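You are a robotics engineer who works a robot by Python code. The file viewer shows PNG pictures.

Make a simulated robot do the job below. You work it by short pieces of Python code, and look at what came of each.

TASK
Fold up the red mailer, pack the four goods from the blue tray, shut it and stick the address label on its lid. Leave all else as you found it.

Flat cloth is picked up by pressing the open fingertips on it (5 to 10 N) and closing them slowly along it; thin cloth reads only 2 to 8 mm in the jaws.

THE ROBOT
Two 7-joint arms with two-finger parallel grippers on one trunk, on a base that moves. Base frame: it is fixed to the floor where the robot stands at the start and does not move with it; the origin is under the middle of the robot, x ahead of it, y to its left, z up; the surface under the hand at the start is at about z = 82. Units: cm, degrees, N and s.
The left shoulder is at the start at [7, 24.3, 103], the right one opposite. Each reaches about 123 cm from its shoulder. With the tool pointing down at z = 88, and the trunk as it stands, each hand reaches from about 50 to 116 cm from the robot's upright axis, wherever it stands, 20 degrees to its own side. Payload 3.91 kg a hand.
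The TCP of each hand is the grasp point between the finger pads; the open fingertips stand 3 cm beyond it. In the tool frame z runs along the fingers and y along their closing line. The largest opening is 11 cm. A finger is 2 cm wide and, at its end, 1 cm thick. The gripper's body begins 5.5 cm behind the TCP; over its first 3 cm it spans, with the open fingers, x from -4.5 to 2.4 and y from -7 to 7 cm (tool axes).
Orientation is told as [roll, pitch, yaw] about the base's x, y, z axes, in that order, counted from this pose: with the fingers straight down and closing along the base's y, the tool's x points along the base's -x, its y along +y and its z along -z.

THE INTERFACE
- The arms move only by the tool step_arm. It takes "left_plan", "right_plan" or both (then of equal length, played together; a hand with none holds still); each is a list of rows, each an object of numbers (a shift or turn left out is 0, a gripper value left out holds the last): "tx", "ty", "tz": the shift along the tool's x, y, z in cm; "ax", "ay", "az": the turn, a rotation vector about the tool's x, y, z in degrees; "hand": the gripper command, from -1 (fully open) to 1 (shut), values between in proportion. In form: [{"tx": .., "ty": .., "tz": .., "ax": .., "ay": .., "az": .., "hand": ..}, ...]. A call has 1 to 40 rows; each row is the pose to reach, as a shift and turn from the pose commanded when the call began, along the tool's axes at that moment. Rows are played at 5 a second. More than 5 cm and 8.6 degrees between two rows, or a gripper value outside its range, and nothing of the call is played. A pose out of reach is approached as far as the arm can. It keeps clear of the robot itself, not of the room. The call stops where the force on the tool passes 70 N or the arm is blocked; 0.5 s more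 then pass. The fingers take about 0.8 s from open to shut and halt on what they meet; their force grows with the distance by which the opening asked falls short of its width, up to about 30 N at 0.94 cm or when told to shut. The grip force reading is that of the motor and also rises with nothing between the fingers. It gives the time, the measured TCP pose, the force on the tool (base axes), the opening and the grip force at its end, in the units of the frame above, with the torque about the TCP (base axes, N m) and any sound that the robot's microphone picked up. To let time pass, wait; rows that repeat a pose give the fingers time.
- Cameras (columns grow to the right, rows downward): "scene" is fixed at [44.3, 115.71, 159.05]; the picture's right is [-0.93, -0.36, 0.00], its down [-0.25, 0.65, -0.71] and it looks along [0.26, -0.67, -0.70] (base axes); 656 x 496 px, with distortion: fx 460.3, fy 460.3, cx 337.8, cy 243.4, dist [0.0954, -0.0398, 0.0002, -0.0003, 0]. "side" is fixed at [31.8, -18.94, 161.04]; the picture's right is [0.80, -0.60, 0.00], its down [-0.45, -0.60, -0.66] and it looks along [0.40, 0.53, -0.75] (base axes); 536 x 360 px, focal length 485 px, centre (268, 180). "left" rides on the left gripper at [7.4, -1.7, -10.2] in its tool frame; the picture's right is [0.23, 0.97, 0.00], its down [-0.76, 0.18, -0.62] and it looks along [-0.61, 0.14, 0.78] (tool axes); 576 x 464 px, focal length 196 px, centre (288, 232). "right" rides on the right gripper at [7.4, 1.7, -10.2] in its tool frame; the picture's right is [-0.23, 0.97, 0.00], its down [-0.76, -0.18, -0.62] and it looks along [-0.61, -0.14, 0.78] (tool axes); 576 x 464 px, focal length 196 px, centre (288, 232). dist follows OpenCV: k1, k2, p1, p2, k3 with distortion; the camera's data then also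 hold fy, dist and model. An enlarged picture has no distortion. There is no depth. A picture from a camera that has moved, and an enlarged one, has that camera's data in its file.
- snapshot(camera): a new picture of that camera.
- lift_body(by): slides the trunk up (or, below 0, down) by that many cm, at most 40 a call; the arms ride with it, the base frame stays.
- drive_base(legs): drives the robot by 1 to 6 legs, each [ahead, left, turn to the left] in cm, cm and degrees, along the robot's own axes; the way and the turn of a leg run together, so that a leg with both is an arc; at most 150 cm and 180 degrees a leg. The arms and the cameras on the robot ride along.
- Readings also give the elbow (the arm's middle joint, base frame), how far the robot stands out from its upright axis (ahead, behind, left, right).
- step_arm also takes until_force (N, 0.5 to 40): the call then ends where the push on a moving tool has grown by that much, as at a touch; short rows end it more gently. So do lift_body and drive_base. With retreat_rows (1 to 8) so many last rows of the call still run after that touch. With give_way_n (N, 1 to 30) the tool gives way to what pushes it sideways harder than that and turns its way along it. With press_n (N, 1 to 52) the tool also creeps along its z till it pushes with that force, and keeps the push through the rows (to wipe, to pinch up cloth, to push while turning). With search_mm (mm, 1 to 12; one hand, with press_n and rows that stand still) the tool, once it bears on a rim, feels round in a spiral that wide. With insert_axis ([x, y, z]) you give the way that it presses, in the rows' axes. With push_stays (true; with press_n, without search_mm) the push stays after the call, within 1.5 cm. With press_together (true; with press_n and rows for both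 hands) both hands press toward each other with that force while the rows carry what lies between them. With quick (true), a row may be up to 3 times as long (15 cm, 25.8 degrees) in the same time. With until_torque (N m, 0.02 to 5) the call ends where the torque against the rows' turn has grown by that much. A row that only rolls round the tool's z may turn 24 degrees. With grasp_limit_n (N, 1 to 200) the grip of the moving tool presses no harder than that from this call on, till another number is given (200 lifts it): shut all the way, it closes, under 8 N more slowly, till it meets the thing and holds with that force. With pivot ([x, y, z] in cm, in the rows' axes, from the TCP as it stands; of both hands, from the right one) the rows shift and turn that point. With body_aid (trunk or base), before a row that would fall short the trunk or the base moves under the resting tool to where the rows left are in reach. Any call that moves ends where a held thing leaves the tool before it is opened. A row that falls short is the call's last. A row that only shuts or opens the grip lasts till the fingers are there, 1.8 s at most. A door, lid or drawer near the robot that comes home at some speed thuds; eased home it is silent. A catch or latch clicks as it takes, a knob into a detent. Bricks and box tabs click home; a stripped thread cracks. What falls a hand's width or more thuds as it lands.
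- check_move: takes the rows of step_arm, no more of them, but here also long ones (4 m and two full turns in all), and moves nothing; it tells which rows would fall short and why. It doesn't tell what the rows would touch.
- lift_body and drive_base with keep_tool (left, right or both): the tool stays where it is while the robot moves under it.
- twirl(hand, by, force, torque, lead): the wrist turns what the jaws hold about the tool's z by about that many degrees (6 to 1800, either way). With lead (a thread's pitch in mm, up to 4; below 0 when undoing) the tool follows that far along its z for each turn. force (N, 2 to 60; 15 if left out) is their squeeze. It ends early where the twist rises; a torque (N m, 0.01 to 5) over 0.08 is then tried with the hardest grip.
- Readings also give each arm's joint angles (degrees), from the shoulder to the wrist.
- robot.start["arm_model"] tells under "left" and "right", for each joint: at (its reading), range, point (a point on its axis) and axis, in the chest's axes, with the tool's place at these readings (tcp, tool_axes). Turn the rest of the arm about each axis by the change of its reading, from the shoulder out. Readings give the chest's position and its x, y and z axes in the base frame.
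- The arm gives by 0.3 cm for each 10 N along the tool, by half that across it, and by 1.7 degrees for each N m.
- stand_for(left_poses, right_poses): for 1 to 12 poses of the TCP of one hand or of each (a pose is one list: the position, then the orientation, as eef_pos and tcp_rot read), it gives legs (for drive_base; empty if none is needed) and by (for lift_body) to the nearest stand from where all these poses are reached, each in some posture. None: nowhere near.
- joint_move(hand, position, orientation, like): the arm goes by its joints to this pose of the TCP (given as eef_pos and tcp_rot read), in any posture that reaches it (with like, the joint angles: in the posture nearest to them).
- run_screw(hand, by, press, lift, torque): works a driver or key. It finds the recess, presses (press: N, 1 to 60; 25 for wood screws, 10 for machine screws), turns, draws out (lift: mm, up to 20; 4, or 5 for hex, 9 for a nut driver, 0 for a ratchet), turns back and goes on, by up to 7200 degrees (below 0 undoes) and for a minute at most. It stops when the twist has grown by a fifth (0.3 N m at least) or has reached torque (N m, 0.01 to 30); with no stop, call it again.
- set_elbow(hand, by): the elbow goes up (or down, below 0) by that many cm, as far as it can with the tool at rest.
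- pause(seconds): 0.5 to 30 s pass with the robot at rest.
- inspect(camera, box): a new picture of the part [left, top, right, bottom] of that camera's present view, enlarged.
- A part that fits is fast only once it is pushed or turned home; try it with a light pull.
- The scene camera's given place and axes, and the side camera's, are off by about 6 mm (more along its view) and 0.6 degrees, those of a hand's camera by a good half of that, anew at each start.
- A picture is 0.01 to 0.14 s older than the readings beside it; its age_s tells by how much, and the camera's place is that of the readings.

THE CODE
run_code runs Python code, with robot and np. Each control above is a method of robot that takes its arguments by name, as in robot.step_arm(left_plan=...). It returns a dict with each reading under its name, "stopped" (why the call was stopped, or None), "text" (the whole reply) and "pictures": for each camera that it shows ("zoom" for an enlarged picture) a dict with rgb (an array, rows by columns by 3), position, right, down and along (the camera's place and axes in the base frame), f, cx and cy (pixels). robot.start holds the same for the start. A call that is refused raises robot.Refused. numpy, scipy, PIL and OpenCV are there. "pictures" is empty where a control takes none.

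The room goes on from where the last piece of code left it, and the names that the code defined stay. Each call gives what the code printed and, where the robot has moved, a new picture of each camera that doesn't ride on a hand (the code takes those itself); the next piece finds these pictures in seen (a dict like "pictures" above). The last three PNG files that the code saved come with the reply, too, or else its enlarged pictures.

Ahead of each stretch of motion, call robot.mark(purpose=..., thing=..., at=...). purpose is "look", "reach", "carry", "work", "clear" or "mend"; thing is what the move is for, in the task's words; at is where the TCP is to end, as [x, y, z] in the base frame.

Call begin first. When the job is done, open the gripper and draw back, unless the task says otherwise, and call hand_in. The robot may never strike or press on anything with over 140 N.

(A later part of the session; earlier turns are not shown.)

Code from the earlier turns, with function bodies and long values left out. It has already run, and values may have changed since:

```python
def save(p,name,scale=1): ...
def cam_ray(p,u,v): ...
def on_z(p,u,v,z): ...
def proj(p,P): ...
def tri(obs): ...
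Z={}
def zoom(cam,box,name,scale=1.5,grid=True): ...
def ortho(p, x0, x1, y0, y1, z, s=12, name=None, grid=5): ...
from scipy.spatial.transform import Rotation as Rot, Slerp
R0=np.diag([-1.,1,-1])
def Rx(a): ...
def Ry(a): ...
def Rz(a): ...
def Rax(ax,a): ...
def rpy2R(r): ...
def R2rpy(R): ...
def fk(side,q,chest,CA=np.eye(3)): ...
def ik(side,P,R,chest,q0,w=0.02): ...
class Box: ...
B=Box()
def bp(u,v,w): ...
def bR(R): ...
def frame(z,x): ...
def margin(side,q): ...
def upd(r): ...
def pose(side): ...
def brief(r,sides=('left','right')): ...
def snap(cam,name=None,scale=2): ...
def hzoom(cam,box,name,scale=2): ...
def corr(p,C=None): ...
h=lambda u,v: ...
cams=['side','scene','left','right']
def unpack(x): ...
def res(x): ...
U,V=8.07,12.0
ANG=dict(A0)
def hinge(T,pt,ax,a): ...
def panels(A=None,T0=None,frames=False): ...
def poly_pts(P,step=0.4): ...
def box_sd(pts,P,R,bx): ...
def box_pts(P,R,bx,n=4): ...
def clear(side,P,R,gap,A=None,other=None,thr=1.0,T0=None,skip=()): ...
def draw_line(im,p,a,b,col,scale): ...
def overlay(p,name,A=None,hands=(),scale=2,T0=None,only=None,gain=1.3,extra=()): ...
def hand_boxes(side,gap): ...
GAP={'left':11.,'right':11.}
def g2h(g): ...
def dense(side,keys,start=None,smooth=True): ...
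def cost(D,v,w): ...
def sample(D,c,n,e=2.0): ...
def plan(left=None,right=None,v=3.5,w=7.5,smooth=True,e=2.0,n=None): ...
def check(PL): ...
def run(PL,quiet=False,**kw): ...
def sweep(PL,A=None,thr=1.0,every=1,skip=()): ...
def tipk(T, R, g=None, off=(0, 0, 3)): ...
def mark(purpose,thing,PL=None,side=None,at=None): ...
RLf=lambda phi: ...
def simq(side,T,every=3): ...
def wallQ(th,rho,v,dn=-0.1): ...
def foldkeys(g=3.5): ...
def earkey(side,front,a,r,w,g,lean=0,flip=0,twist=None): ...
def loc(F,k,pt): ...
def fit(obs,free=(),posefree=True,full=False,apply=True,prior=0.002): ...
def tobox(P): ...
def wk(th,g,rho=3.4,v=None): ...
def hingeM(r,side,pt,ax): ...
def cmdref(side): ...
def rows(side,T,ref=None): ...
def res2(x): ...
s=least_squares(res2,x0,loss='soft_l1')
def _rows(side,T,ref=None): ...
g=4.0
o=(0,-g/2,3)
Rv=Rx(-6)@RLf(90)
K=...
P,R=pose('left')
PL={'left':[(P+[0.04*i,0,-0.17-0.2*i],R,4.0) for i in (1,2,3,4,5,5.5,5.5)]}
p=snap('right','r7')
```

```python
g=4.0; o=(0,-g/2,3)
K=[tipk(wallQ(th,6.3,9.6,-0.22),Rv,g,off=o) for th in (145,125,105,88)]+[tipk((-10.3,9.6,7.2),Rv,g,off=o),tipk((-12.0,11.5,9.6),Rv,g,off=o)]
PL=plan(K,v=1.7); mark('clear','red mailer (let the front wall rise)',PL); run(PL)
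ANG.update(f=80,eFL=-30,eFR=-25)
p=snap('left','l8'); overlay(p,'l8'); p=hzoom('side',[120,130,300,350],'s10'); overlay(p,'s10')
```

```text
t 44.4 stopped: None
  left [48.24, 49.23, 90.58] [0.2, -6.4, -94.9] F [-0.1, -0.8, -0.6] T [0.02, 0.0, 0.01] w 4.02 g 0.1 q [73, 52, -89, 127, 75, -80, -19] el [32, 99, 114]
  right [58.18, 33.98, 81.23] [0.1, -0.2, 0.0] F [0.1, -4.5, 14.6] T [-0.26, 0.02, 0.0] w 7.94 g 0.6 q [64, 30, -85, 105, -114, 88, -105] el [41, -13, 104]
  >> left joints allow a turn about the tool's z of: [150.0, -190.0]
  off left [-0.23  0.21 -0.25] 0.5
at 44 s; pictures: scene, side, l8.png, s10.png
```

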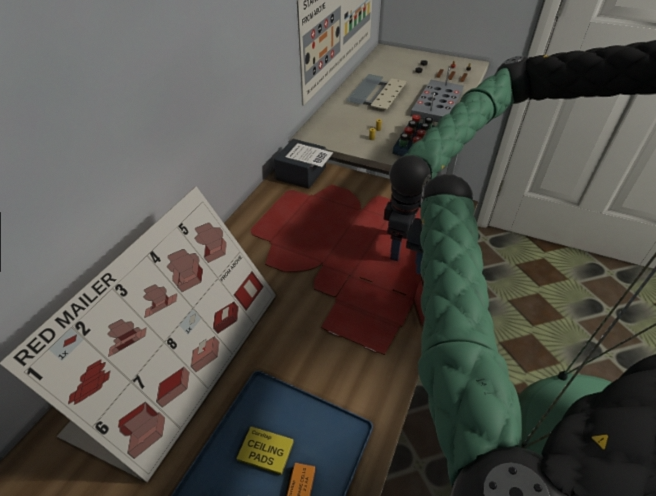

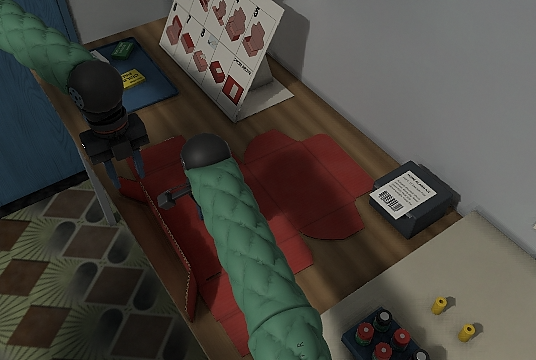

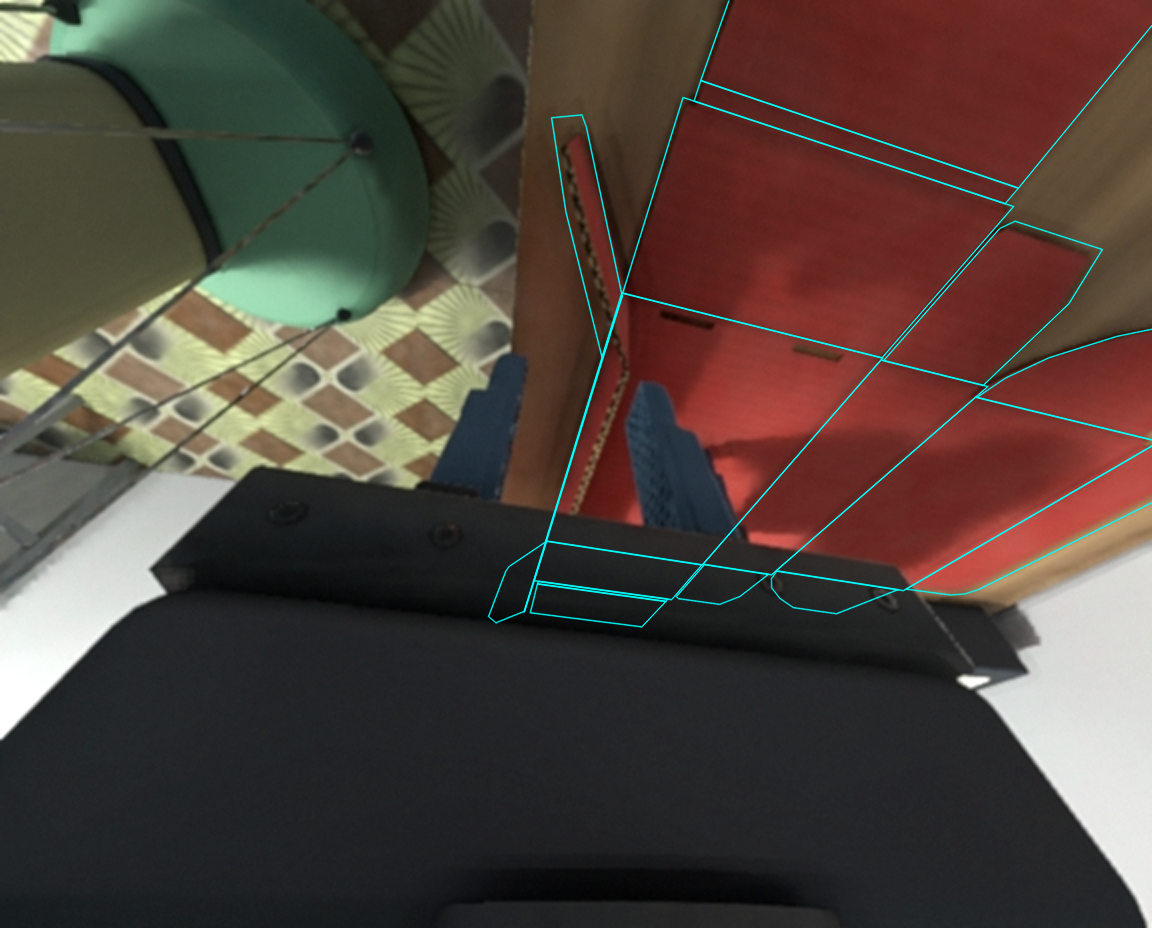

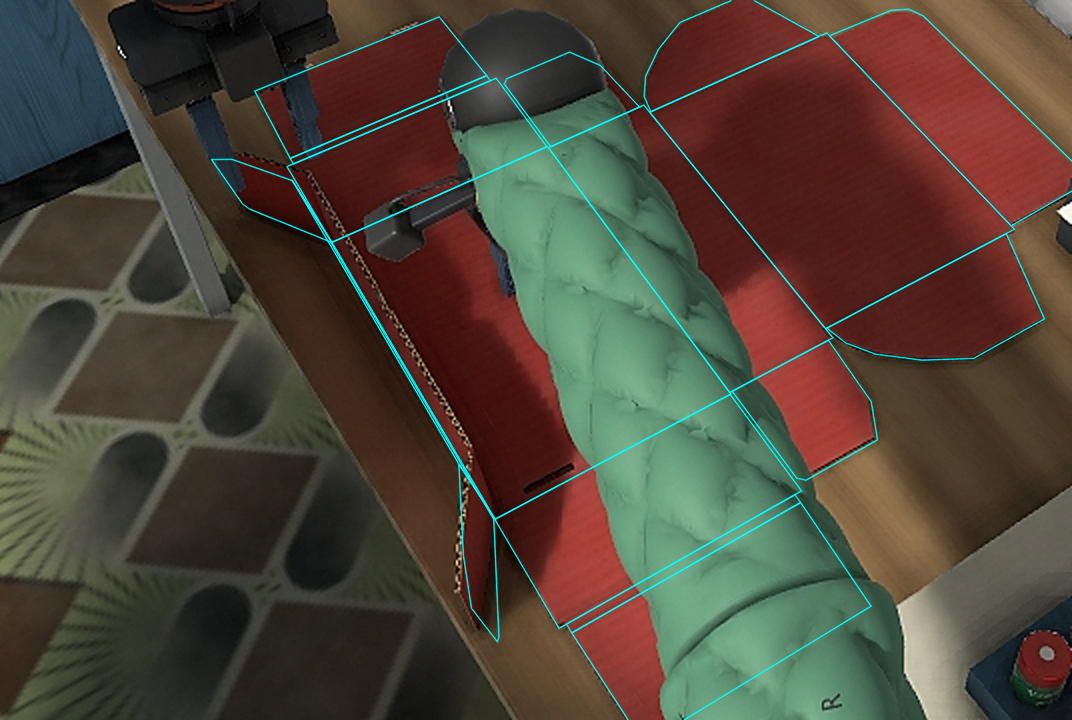

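```python
fit([('s10',305,170,'f',(-15.47,11.87)),('s10',470,450,'f',(-15.47,-11.87)),('l8',626,370,'f',(-15.47,11.87)),('l8',564,148,'eFL',(-13.8,19.4)),('l8',590,240,'eFL',(-15.4,11.87),(-15.05,17)),('s10',456,590,'eFR',(-13.8,-19.4)),('s10',479,629,'eFR',(-8.4,-19.3)),('s10',240,153,'eFL',(-15.05,17))],['f','eFL','eFR'],posefree=False)
def sweep_ear(side,front,alist,Rt,w=3.6,rfun=None,gmin=3.5,wall_u=None):
    # pusher B is the finger on the inner side of the wall; A ends outside the wall
    s=1 if side=='L' else -1; f=-1 if front else 1; K=[]
    for a in alist:
        t=np.radians(a); d=np.array([-f*np.sin(t),s*np.cos(t)]); n=np.array([f*np.cos(t),s*np.sin(t)])
        r=np.interp(a,[0,90,170],[4.8,4.6,3.9]); sup=0.5*abs(n[0])+1.0*abs(n[1])
        Bc=np.array([f*U,s*11.75])+r*d+(0.14+sup)*n
        Bpad=Bc[0]+f*0.5; Apad=f*np.interp(a,[90,130,170],[9.1,8.75,8.3])
        g=f*(Apad-Bpad)
        if a<75: g=max(g,gmin)
        K.append((a,np.array([Bpad+f*g/2,Bc[1],w]),g))
    return K
Rt=Rx(-8)@RLf(90)
S=sweep_ear('L',True,[-30,0,30,60,90,110,130,145,158],Rt)
for a,T,g in S:
    k=tipk(T,Rt,g); print(a,T.round(1),round(g,1),clear('left',*k,A={'f':88,'eFL':a},other=('right',*pose('right'),8),thr=0.6))
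```

```text
pose [57.38 36.36 78.25] -5.1  {'f': np.float64(88.2), 'eFL': np.float64(-33.4), 'eFR': np.float64(-34.3)} res mm [ 1.5  1.3  2.9  1.5  0.2 -1.7 -1.5 -6.5  0.4  2.   4.1 -2.3  5.7  0.8
 -1. ]
-30 [-13.6  15.4   3.6] 3.5 ['tip+1/eFL:-0.0', 'fin+1/eFL:-0.3']
0 [-11.   16.6   3.6] 3.5 ['tip+1/eFL:-0.0', 'fin+1/eFL:-0.3']
30 [-8.9 16.4  3.6] 3.5 ['tip+1/eFL:0.1', 'fin+1/eFL:-0.2']
60 [-7.1 15.2  3.6] 3.9 ['tip+1/eFL:0.1', 'fin+1/eFL:0.1']
90 [-6.5 12.9  3.6] 5.1 ['tip+1/eFL:0.1', 'fin+1/eFL:0.4']
110 [-6.5 11.4  3.6] 4.9 ['tip+1/eFL:0.2', 'fin+1/eFL:0.5', 'tip-1/eFL:0.6', 'fin-1/eFL:0.6']
130 [-6.6 10.   3.6] 4.2 ['tip-1/f:0.5', 'fin-1/f:0.5', 'tip+1/eFL:0.3', 'fin+1/eFL:0.6', 'tip-1/eFL:0.6', 'fin-1/eFL:0.4']
145 [-6.9  9.   3.6] 3.3 ['tip-1/f:0.4', 'fin-1/f:0.3', 'tip+1/eFL:0.3', 'fin+1/eFL:0.6']
158 [-7.3  8.4  3.6] 2.3 ['tip-1/f:0.2', 'fin-1/f:0.2', 'tip+1/eFL:0.3', 'fin+1/eFL:0.5']
at 44 s; pictures: none, as the robot has not moved
```

```python
S=sweep_ear('L',True,[-30,0,30,60,90,110,130,145,158],Rt)
Ka=[tipk((-14.3,14.2,9.0),Rt,3.5),tipk((-15.3,15.3,6.2),Rt,3.5),tipk((-14.6,15.5,4.0),Rt,3.5)]
K=[tipk(T,Rt,g) for a,T,g in S]; K[-1]=(K[-1][0],K[-1][1],2.1)
sweep(plan(Ka,v=2.0),thr=0.4)
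PL=plan(Ka+K,v=1.4); PL['left']+=[PL['left'][-1]]*2; check(PL)
mark('work','red mailer (fold the left front ear in)',PL); r=run(PL,grasp_limit_n=6)
ANG.update(eFL=158)
p=snap('left','l9'); overlay(p,'l9',only=['f','eFL','base']); p=hzoom('side',[120,130,240,250],'s11'); overlay(p,'s11')
```

```text
7 left ['tip+1/eFL:0.3', 'fin+1/eFL:0.3']
23 rows: every row is in reach
t 49.6 stopped: None
  left [50.88, 45.7, 84.98] [0.1, -8.0, -94.9] F [-1.6, -1.4, 1.2] T [-0.04, -0.01, -0.04] w 2.52 g 0.1 q [69, 47, -90, 121, 72, -77, -20] el [34, 95, 110]
  right [58.22, 34.05, 81.23] [0.1, -0.2, -0.4] F [4.2, -1.9, 13.2] T [-0.11, -0.11, 0.01] w 8.03 g 0.1 q [64, 30, -85, 106, -114, 88, -104] el [41, -13, 104]
  >> left joints allow a turn about the tool's z of: [150.0, -200.0] | left_mean force: [-0.79, 0.94, 1.61] | right_mean force: [3.86, -3.03, 14.34]
at 50 s; pictures: scene, side, l9.png, s11.png
```

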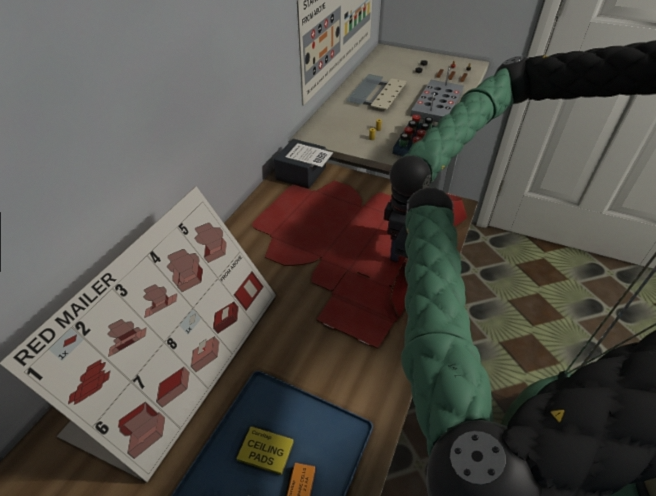

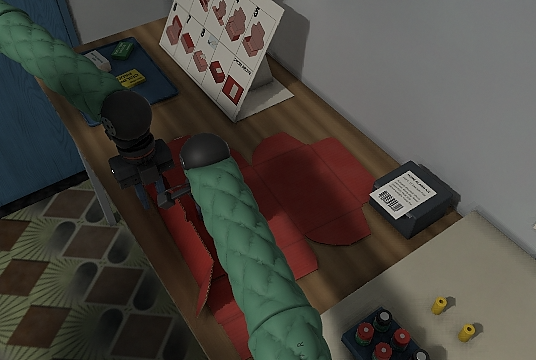

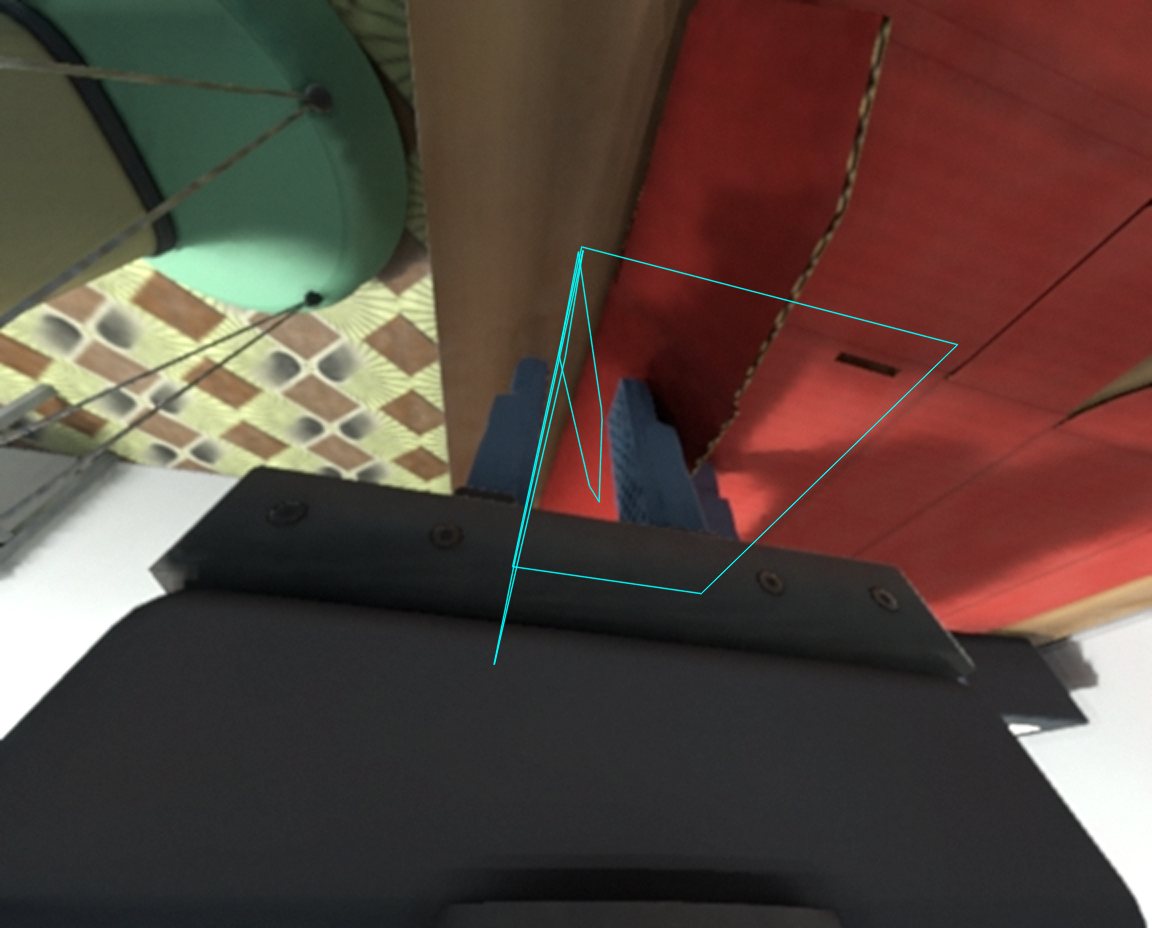

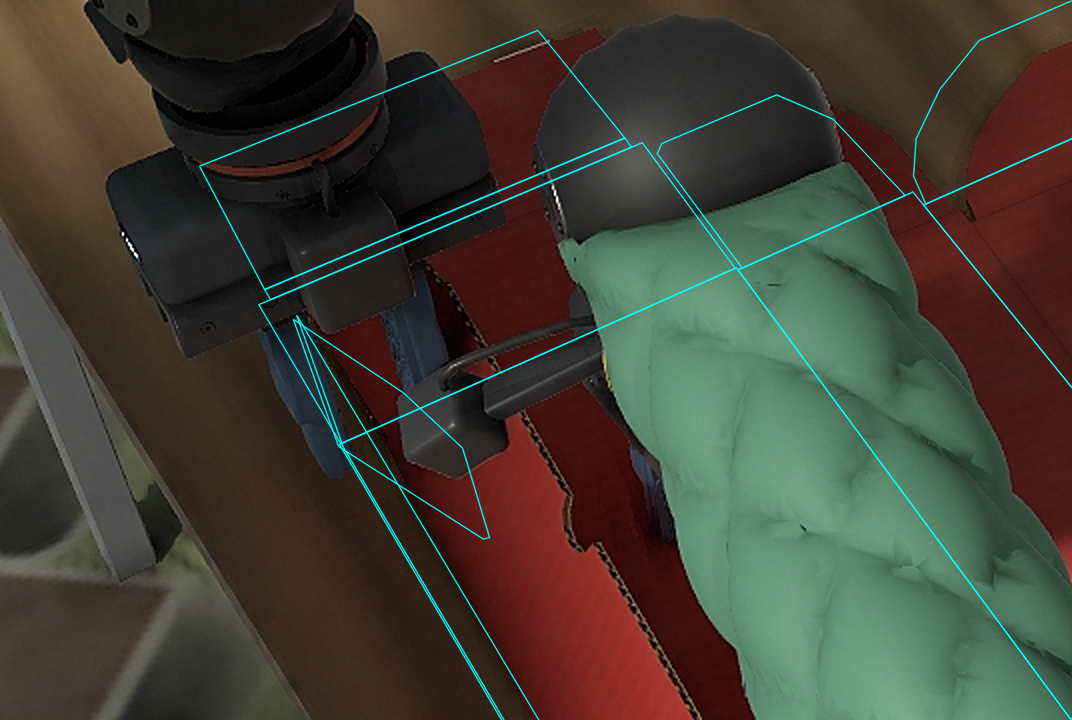

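```python
hzoom('side',[130,120,400,360],'s12'); hzoom('scene',[235,170,425,360],'c10'); snap('right','r8')
```

```text
at 50 s; pictures: s12.png, c10.png, r8.png
```

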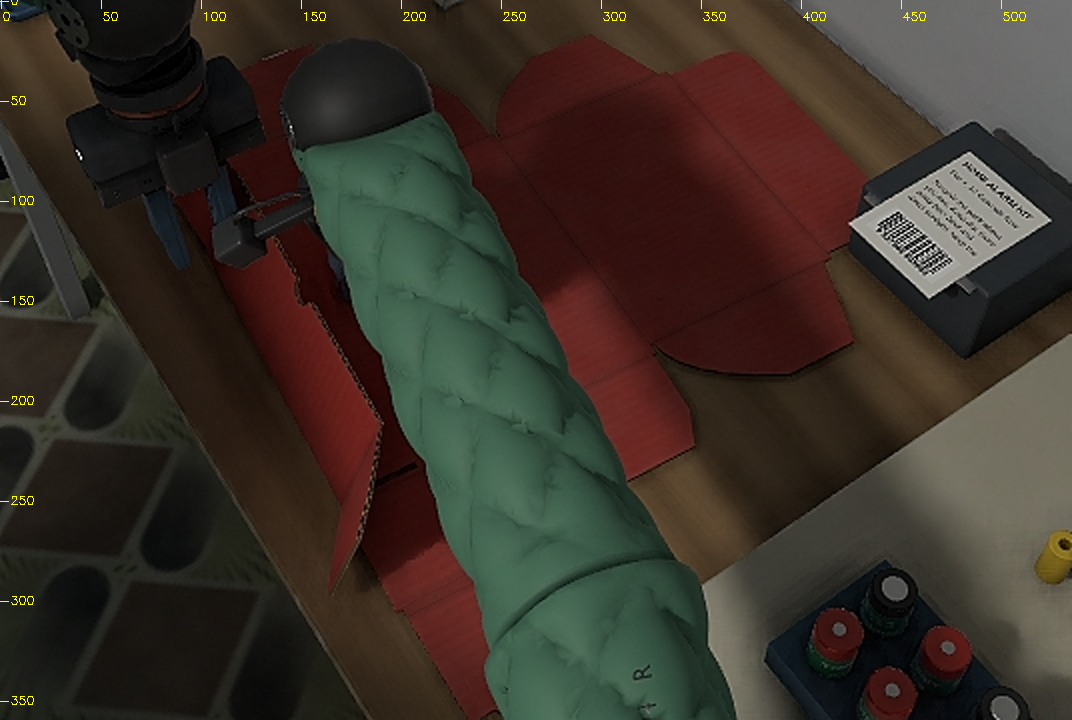

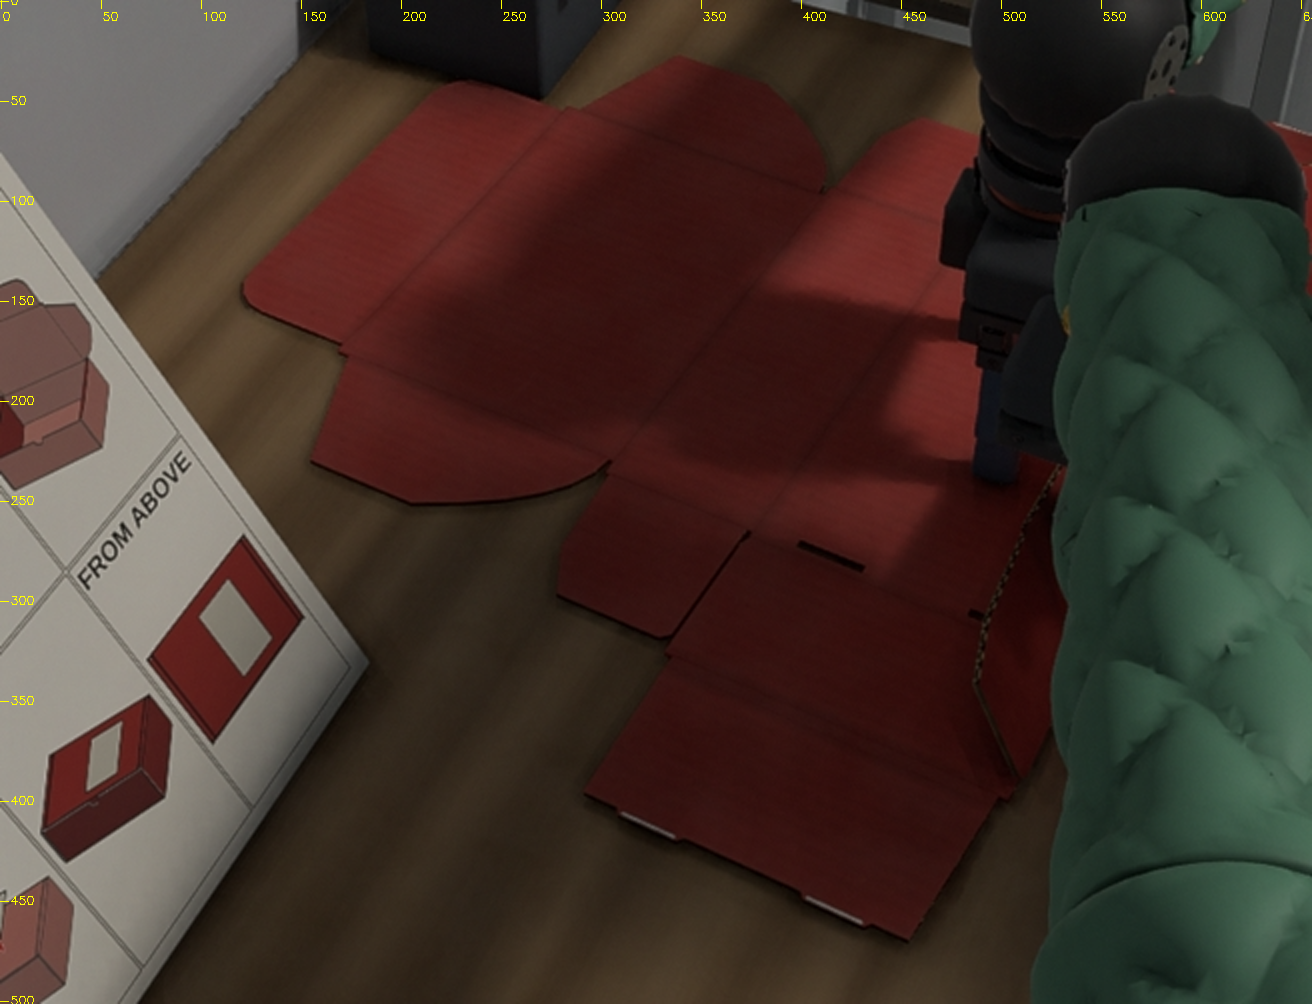

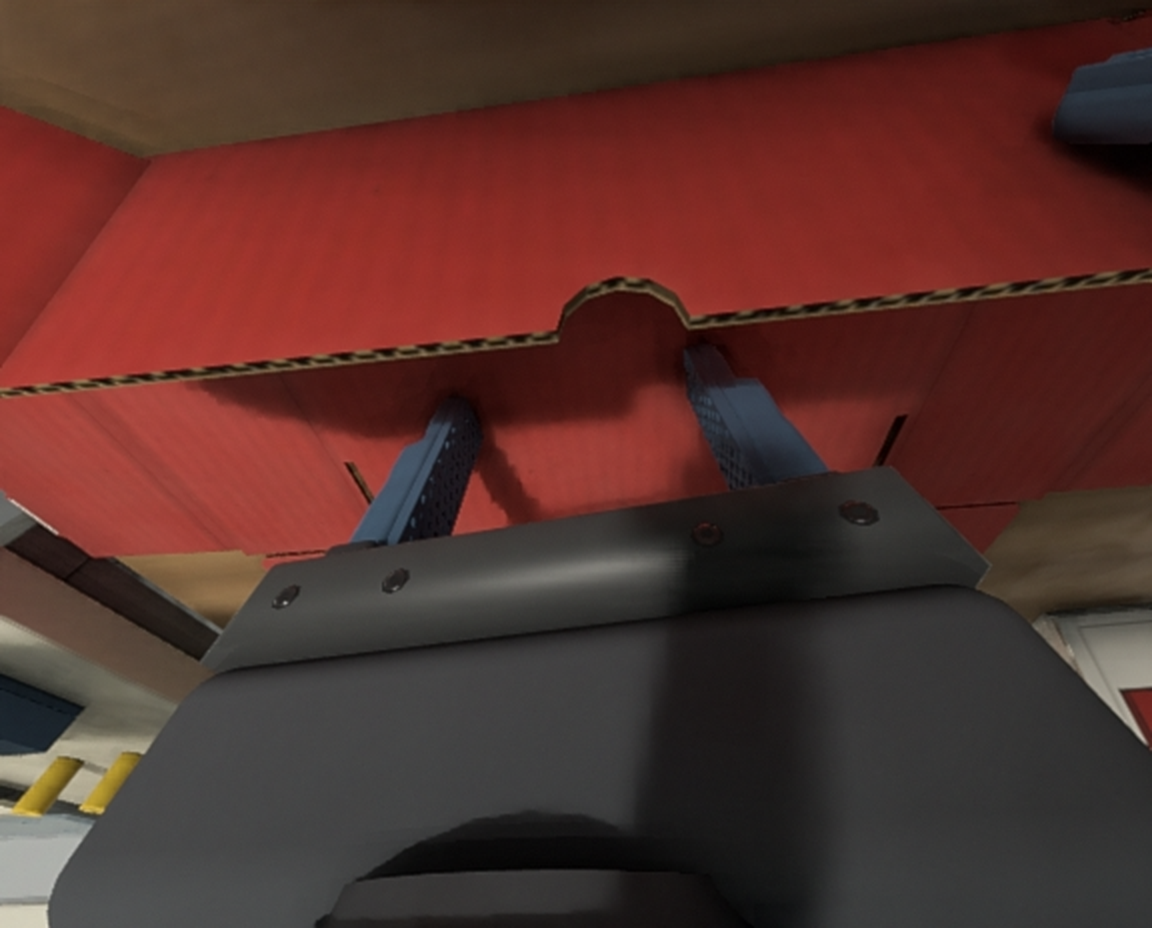

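```python
ANG.update(f=120,eFL=0)
fit([('c10',749,533,'base',(8.07,11.87)),('c10',611,461,'lid',(15.76,11.05)),('c10',585,793,'s2L',(7.28,27.88)),('c10',908,939,'s2L',(-7.28,27.88)),('c10',311,461,'dL',(28,17.8)),('c10',824,188,'lid',(15.76,-11.05)),('s12',654,346,'lid',(15.76,-11.05)),('s12',853,342,'dR',(28,-17.8)),('s12',590,35,'dL',(28,17.8)),
('l9',947,377,'base',(8.07,11.87)),('l9',866,365,'base',(4.18,11.42)),('s12',381,424,'f',(-15.47,-11.87)),('r8',300,361,'f',(-15.47,-11.87),(-15.47,11.87)),('c10',975,682,'eFL',(-13.8,19.4))],['f','eFL'])
print('R',tobox(pose('right')[0]).round(2),'L',tobox(pose('left')[0]).round(2))
print('holder foot',on_z(corr(Z['s12']),*h(966,357),78.1).round(2),on_z(corr(Z['c10']),*h(543,98),78.1).round(2),on_z(corr(Z['c2']),*h(645,365),78.1).round(2))
pl=panels(); print('dustR',pl['dR'].round(1)[4:],'tuck',pl['tuck'].round(1)[[0,-1]],'inner R',pl['s2R'].round(1))
```

```text
pose [58.01 35.29 78.25] -7.54  {'f': np.float64(119.8), 'eFL': np.float64(-5.2)} res mm [ 0.8 -0.2  0.3  0.2  0.4  0.8  1.1  1.7 -1.   0.1 -0.1  2.5 -0.7  0.3
  2.6  1.7  0.6 -0.6  1.7  1.7  1.7  0.9  2.5  5.1  2.2  0.1  4.1]
R [ 0.37 -1.2   2.98] L [-8.44  9.39  6.73]
holder foot [88.74  8.79 78.1 ] [89.03 20.09 78.1 ] [89.12 20.13 78.1 ]
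dustR [[77.8 14.7 78.2]
 [83.4 14.  78.2]
 [86.6 20.4 78.2]] tuck [[87.3 20.6 78.2]
 [92.8 20.1 78.2]] inner R [[47.8 16.  78.2]
 [62.8 14.  78.2]
 [61.6  6.7 78.2]
 [47.1  8.6 78.2]]
at 50 s; pictures: none, as the robot has not moved
```

```python
V=12.15; WH=-0.14; VE=11.85
def panels(A=None,T0=None,frames=False):
    A={**ANG,**(A or {})}; T0=T0 or (Rz(B.yaw),B.c); w=WH; F={}; G={}
    F['base']=T0; G['base']=[(-U,-V),(U,-V),(U,V),(-U,V)]
    F['f']=hinge(T0,(-U,0,w),(0,1,0),A['f']); G['f']=[(-U,-VE),(-U,VE),(-15.47,VE),(-15.47,-VE)]
    F['b']=hinge(T0,(U,0,w),(0,-1,0),A['b']); G['b']=[(U,-VE),(U,VE),(15.75,VE),(15.75,-VE)]
    F['lid']=hinge(F['b'],(15.75,0,w),(0,-1,0),A['lid']); G['lid']=[(15.75,-11.05),(15.75,11.05),(31,11.05),(31,-11.05)]
    F['tuck']=hinge(F['lid'],(31,0,w),(0,-1,0),A['tuck']); G['tuck']=[(31,-10.7),(31,10.7),(36.5,10.5),(37.7,9.9),(38.2,8.7),(38.2,-8.7),(37.7,-9.9),(36.5,-10.5)]
    for n,s in (('L',1),('R',-1)):
        F['eF'+n]=hinge(F['f'],(0,s*VE,w),(s,0,0),A['eF'+n]); G['eF'+n]=[(-8.25,s*VE),(-8.25,s*19.0),(-8.65,s*19.4),(-13.8,s*19.4),(-15.05,s*17),(-15.4,s*VE)]
        F['eB'+n]=hinge(F['b'],(0,s*VE,w),(s,0,0),A['eB'+n]); G['eB'+n]=[(8.25,s*VE),(8.25,s*19.0),(8.65,s*19.4),(13.8,s*19.4),(15.05,s*17),(15.4,s*VE)]
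        F['d'+n]=hinge(F['lid'],(0,s*11.05,w),(s,0,0),A['d'+n]); G['d'+n]=[(15.85,s*11.05),(16.2,s*12.6),(17.3,s*14.3),(19.5,s*16.2),(22.3,s*17.8),(28,s*17.8),(30.3,s*11.05)]
        F['o'+n]=hinge(T0,(0,s*V,w),(s,0,0),A['o'+n]); G['o'+n]=[(-8.02,s*V),(8.02,s*V),(8.02,s*19.85),(-8.02,s*19.85)]
        F['s1'+n]=hinge(F['o'+n],(0,s*19.85,w),(s,0,0),A['s1'+n]); G['s1'+n]=[(-7.55,s*19.85),(7.55,s*19.85),(7.55,s*20.5),(-7.55,s*20.5)]
        F['s2'+n]=hinge(F['s1'+n],(0,s*20.5,w),(s,0,0),A['s2'+n]); G['s2'+n]=[(-7.55,s*20.5),(7.55,s*20.5),(7.28,s*27.88),(-7.28,s*27.88)]
    if frames: return F,G
    return {k:np.array([F[k][0]@np.array([a,b,WH])+F[k][1] for a,b in G[k]]) for k in G}
def onpanel(name,pt,z,x,g,A=None,T0=None,dn=0.,off=(0,0,3)):
    # key with the point between the fingertips at pt (flat-blank coordinates) of a panel; z, x: tool axes in flat-blank coordinates
    F,G=panels(A,T0,True); Rp,t=F[name]; R=Rp@frame(z,x)
    return (Rp@np.array([pt[0],pt[1],WH+dn])+t-R@np.array(off,float),R,g)
def fear(side,a,g,f=87,T0=None,hgt=4.3):
    s=1 if side=='L' else -1
    return onpanel('eF'+side,(-U-hgt,s*(VE+5.0)),(1,0,0),(0,1,0),g,{'f':f,'eF'+side:a},T0)
ANG.update(f=88,eFL=-33,eFR=-34)
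PLs,RLs=pose('left'); tL=tobox(PLs+RLs@[0,0,3])
kL=[tipk(tL+[-2.0,0,0.8],Rt,2.5),tipk(tL+[-3.4,0.3,3.0],Rt,3.0),tipk(tL+[-3.6,2.5,5.4],Rz(10)@Rx(-4)@RLf(90),4.0),fear('L',-31,4.0,hgt=8.8),fear('L',-31,4.0)]
tR=tobox(pose('right')[0])-[0,0,3]
kR=[tipk(tR+[0,-0.5,3.5],Rz(5)@R0,7),tipk((-1.5,-6,9.3),Rz(-35)@R0,5),tipk((-8.5,-14,10),Rz(-105)@R0,4),fear('R',-33,4.0,hgt=8.5),fear('R',-33,4.0)]
PR=plan(right=kR,v=3.0); n=len(PR['right'])
PLl=plan(kL,v=2,n=n+4); hold=(cmdref('right')[0],pose('right')[1],8.0)
PL={'left':PLl['left'],'right':[hold]*4+PR['right']}
check(PL); sweep({s:PL[s][5:] for s in PL},thr=0.5)
```

```text
26 rows: every row is in reach
at 50 s; pictures: scene, side
```

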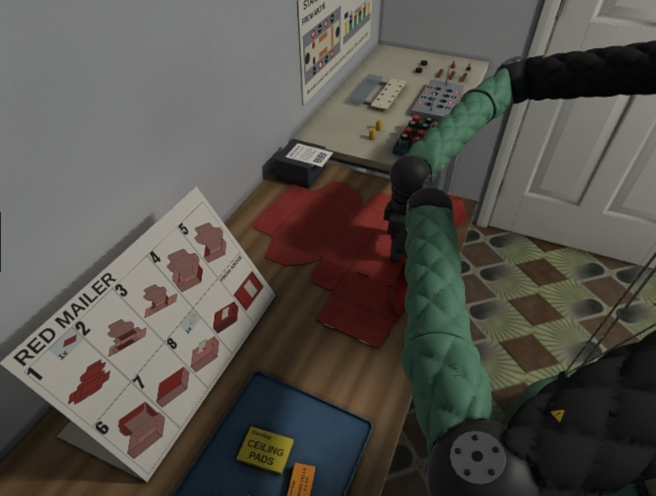

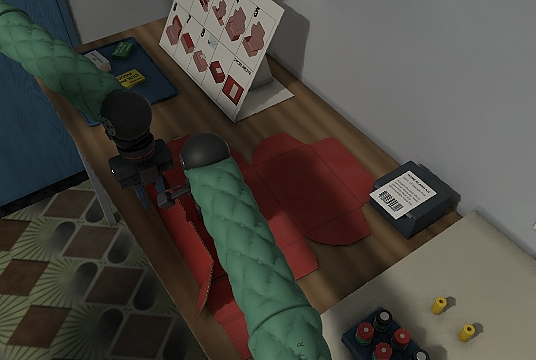

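```python
kL[-2:]=[fear('L',-25,5.0,hgt=8.8),fear('L',-25,5.0)]
PL['left']=plan(kL,v=2,n=n+4)['left']
mark('mend','red mailer (take both front ears)',PL,'left'); run(PL,grasp_limit_n=15)
p=snap('left','l10'); overlay(p,'l10'); p=snap('right','r9'); overlay(p,'r9'); p=hzoom('side',[110,120,400,360],'s13'); overlay(p,'s13')
```

```text
t 55.2 stopped: None
  left [49.76, 52.65, 85.26] [2.5, -0.8, -72.8] F [-0.4, -0.6, -0.8] T [-0.02, 0.02, -0.01] w 5.02 g 0.1 q [70, 52, -91, 125, 67, -82, 2] el [31, 99, 112]
  right [44.81, 20.48, 85.1] [2.2, 1.7, -130.4] F [-0.1, -0.5, -0.4] T [0.0, -0.01, -0.01] w 3.93 g 0.1 q [49, 47, -70, 130, -122, 97, 26] el [27, -27, 99]
  >> left joints allow a turn about the tool's z of: [180.0, -190.0] | right joints allow a turn about the tool's z of: [160.0, -210.0]
  off left [ 0.07 -0.26 -0.03] 0.6
  off right [-0.02 -0.37 -0.16] 0.3
at 55 s; pictures: scene, side, l10.png, r9.png, s13.png
```

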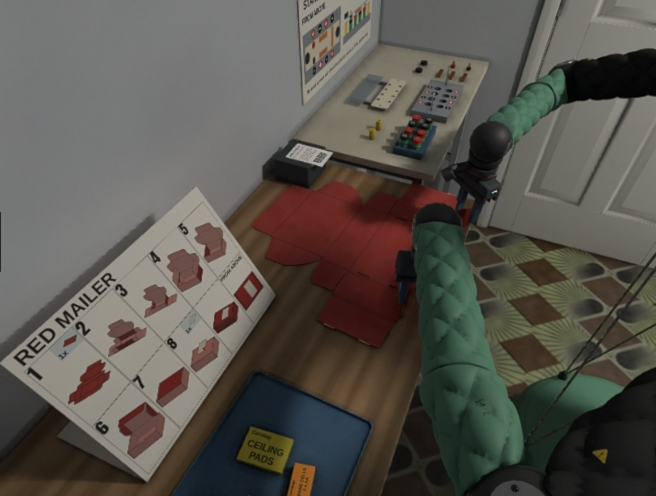

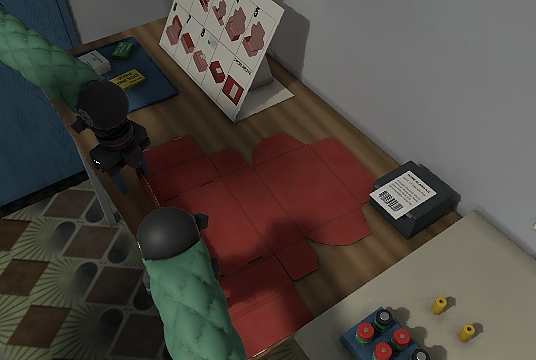

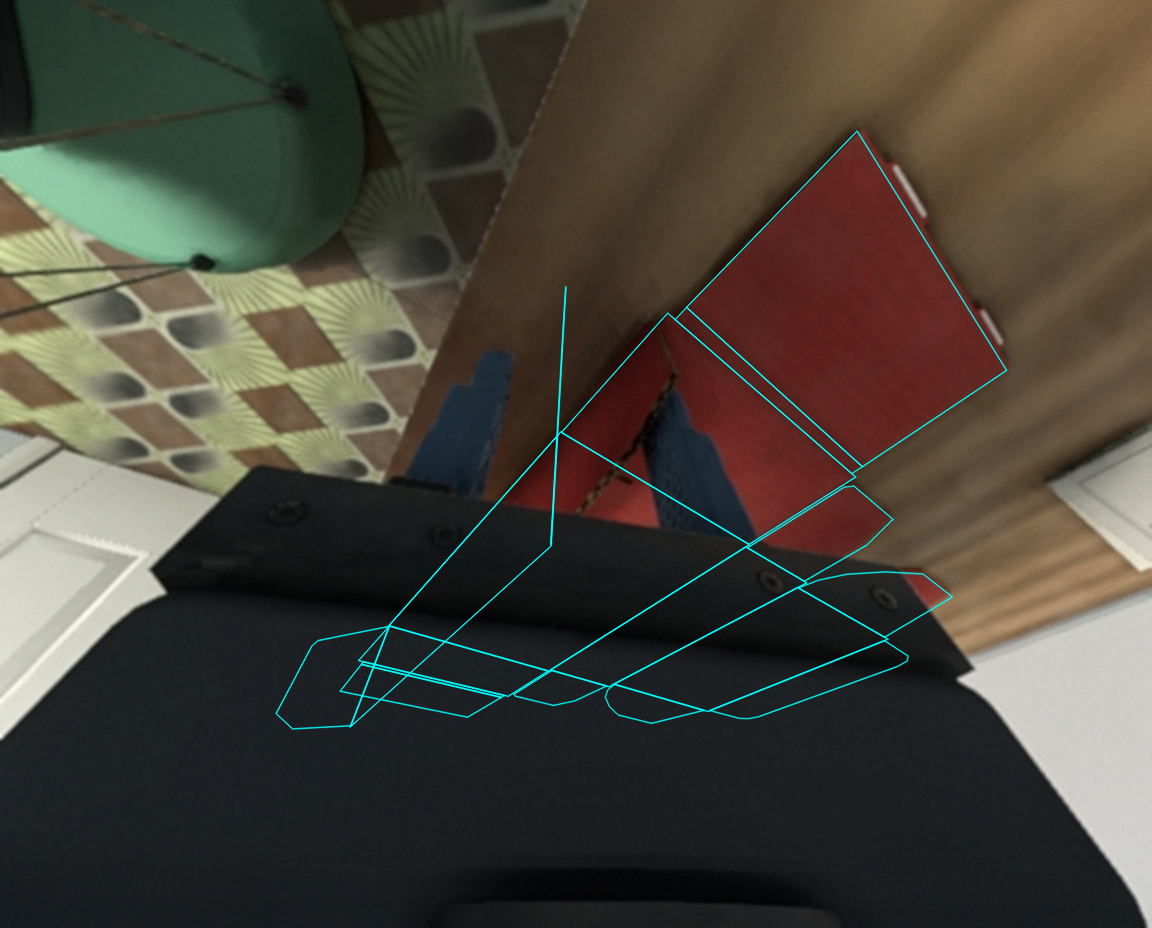

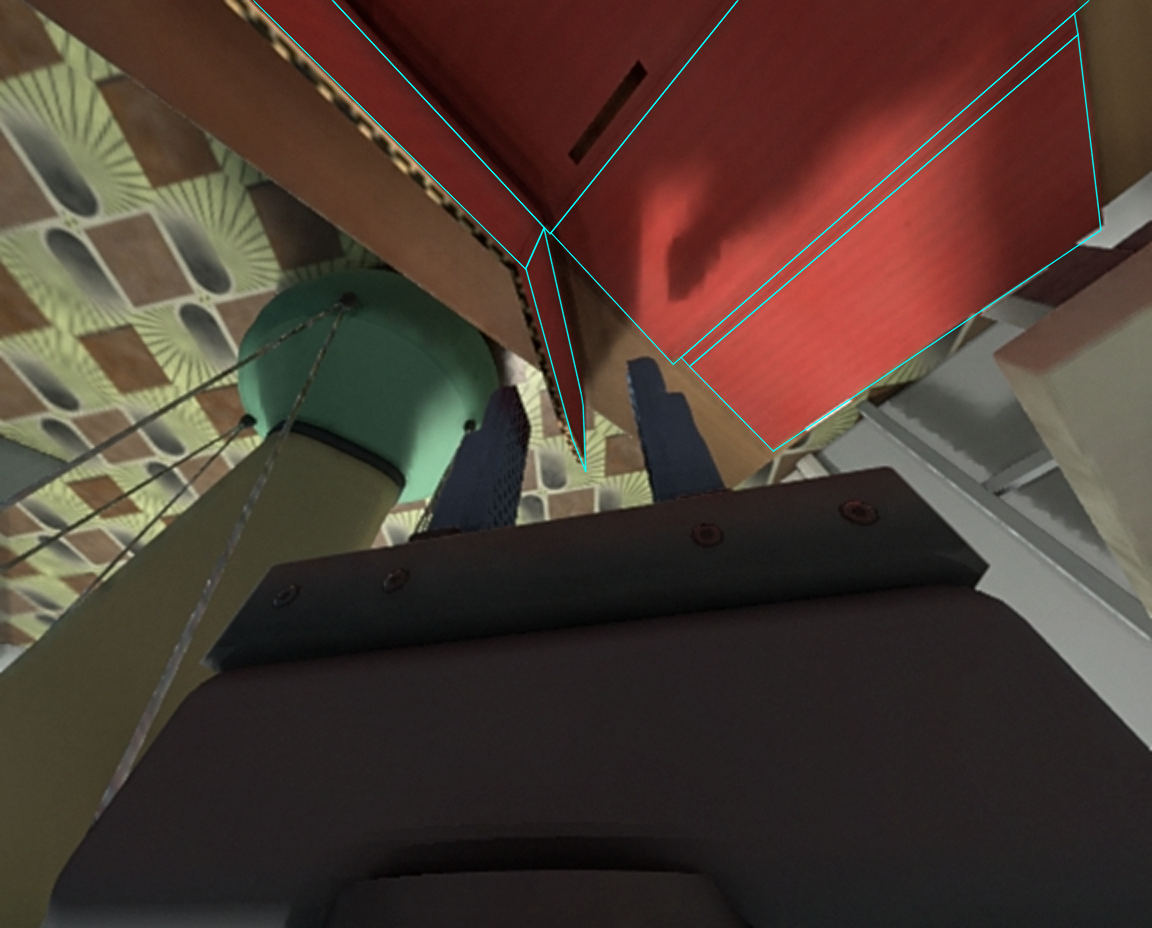

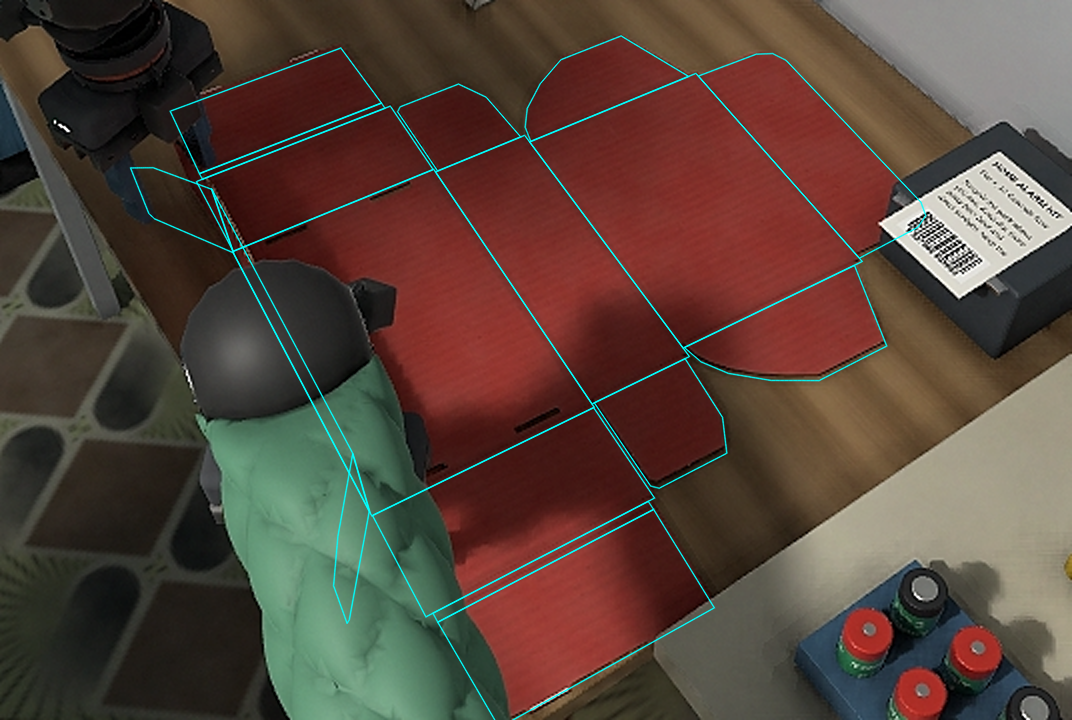

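```python
fit([('l10',674,375,'eFL',(-13.8,19.4)),('l10',657,320,'eFL',(-8.65,19.4)),('l10',590,500,'eFL',(-15.4,11.85),(-15.05,17)),('r9',518,272,'f',(-15.47,-11.85)),('r9',300,52,'f',(-15.47,-11.85),(-15.47,11.85)),('r9',548,400,'eFR',(-15.4,-11.85),(-15.05,-17)),('r9',607,112,'base',(-4.18,-11.45)),('l10',858,129,'s2L',(-7.28,27.88)),('l10',1007,370,'s2L',(7.28,27.88)),('r9',773,451,'s2R',(-7.28,-27.88)),('r9',1101,229,'s2R',(7.28,-27.88)),('s13',885,344,'dR',(28,-17.8)),('s13',622,37,'dL',(28,17.8))],['f','eFL','eFR'])
OLD=(B.c.copy(),B.yaw); NEW=(np.array([56.5,39.5,78.25]),0.0)
def T0s(s,dz=0.0): return (Rz(OLD[1]+(NEW[1]-OLD[1])*s),OLD[0]+(NEW[0]-OLD[0])*s+[0,0,dz])
def ease(n): x=np.linspace(0,1,n+1)[1:]; return x*x*(3-2*x)
def ramp(n,e=2.):
    sp=np.minimum(1,np.minimum((np.arange(n)+1)/(e+1),(n-np.arange(n))/(e+1))); return np.cumsum(sp)/sp.sum()
aL0,aR0=ANG['eFL'],ANG['eFR']
s1=ramp(19); P1={'left':[fear('L',aL0+(90-aL0)*s,0,86,T0s(s)) for s in s1],'right':[fear('R',aR0+(90-aR0)*s,0,86,T0s(s)) for s in s1]}
aL=np.r_[90+60*ramp(10),150-60*ramp(10),[90]*10]; aR=np.r_[[90]*10,90+60*ramp(10),150-60*ramp(10)]
P2={'left':[fear('L',a,0,86,T0s(1)) for a in aL],'right':[fear('R',a,0,86,T0s(1)) for a in aR]}
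check({s:P1[s]+P2[s] for s in P1})
for i in range(0,30,2):
    c=clear('left',*P2['left'][i][:2],0.3,A={'f':86,'eFL':aL[i],'eFR':aR[i]},T0=T0s(1),other=('right',*P2['right'][i][:2],0.3),skip=('eFL',),thr=0.5)
    c2=clear('right',*P2['right'][i][:2],0.3,A={'f':86,'eFL':aL[i],'eFR':aR[i]},T0=T0s(1),skip=('eFR',),thr=0.5)
    if c or c2: print(i,c,c2)
```

```text
pose [57.97 35.32 78.25] -7.56  {'f': np.float64(86.4), 'eFL': np.float64(-3.1), 'eFR': np.float64(-39.1)} res mm [ 2.  -0.8 -0.3 -0.1  0.7  0.7 -0.2  0.4  0.   1.2  4.   0.8 -0.2  1.6
  0.3 -0.2  0.9  1.2  1.1  0.6  0.3 -1.5 -2.3]
49 rows: every row is in reach
at 55 s; pictures: scene, side
```

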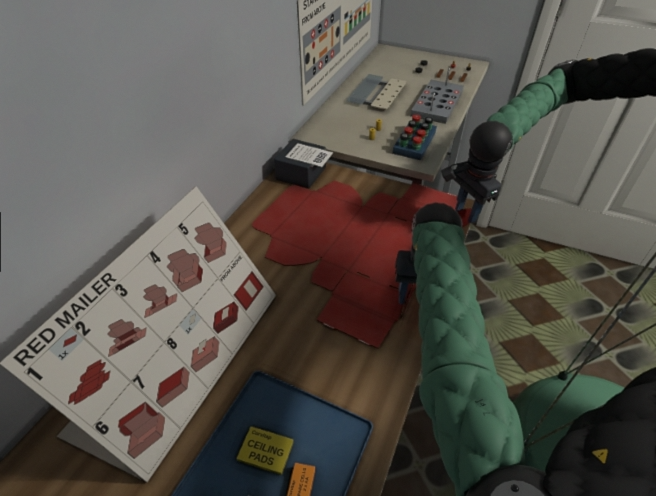

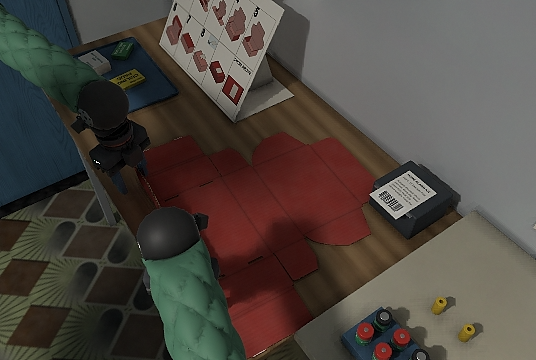

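```python
PL=plan([fear('L',aL0,0.9,86)],[fear('R',aR0,0.9,86)],v=0.8,w=6,e=1)
for s_ in PL: PL[s_]+=[(*PL[s_][-1][:2],0.0)]*2
mark('work','red mailer (fold the front ears in)',P1,'left'); run(PL,grasp_limit_n=15)
r=run(P1,until_torque=0.4)
if not r['stopped']:
    B.c,B.yaw=NEW[0].copy(),NEW[1]; ANG.update(f=86,eFL=90,eFR=90)
p=snap('left','l11'); overlay(p,'l11'); p=snap('right','r10'); overlay(p,'r10'); p=hzoom('side',[110,120,400,360],'s14'); overlay(p,'s14')
```

```text
t 58.1 stopped: None
  left [51.44, 53.51, 85.33] [4.3, -0.6, -94.4] F [0.3, 0.9, -0.5] T [0.01, -0.04, 0.02] w 0.25 g 15.6 q [72, 53, -94, 124, 67, -79, -21] el [31, 99, 114]
  right [44.37, 21.36, 85.3] [3.0, 2.2, -136.3] F [0.0, -0.6, -0.1] T [0.03, 0.0, 0.03] w 0.24 g 14.8 q [48, 45, -70, 130, -123, 99, 33] el [28, -26, 99]
  >> left joints allow a turn about the tool's z of: [150.0, -200.0] | right joints allow a turn about the tool's z of: [150.0, -220.0] | left_mean force: [0.08, 0.08, 0.15] | right_mean force: [0.16, -0.39, 0.1]
  off left [ 0.02  0.33 -0.04] 0.5
t 62.4 stopped: None
  left [52.83, 51.21, 85.72] [-0.6, 3.7, 179.7] F [0.2, 2.2, -2.5] T [0.08, 0.12, -0.05] w 0.25 g 16.0 q [80, 49, -102, 122, 70, -77, -104] el [35, 97, 117]
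  right [53.08, 27.81, 85.81] [0.2, -4.5, -0.1] F [-0.1, -2.1, 2.0] T [0.19, -0.16, 0.05] w 0.24 g 15.8 q [67, 39, -87, 119, -116, 88, -100] el [38, -21, 108]
  >> left joints allow a turn about the tool's z of: [70.0, -300.0] | right joints allow a turn about the tool's z of: [290.0, -70.0]
at 62 s; pictures: scene, side, l11.png, r10.png, s14.png
```

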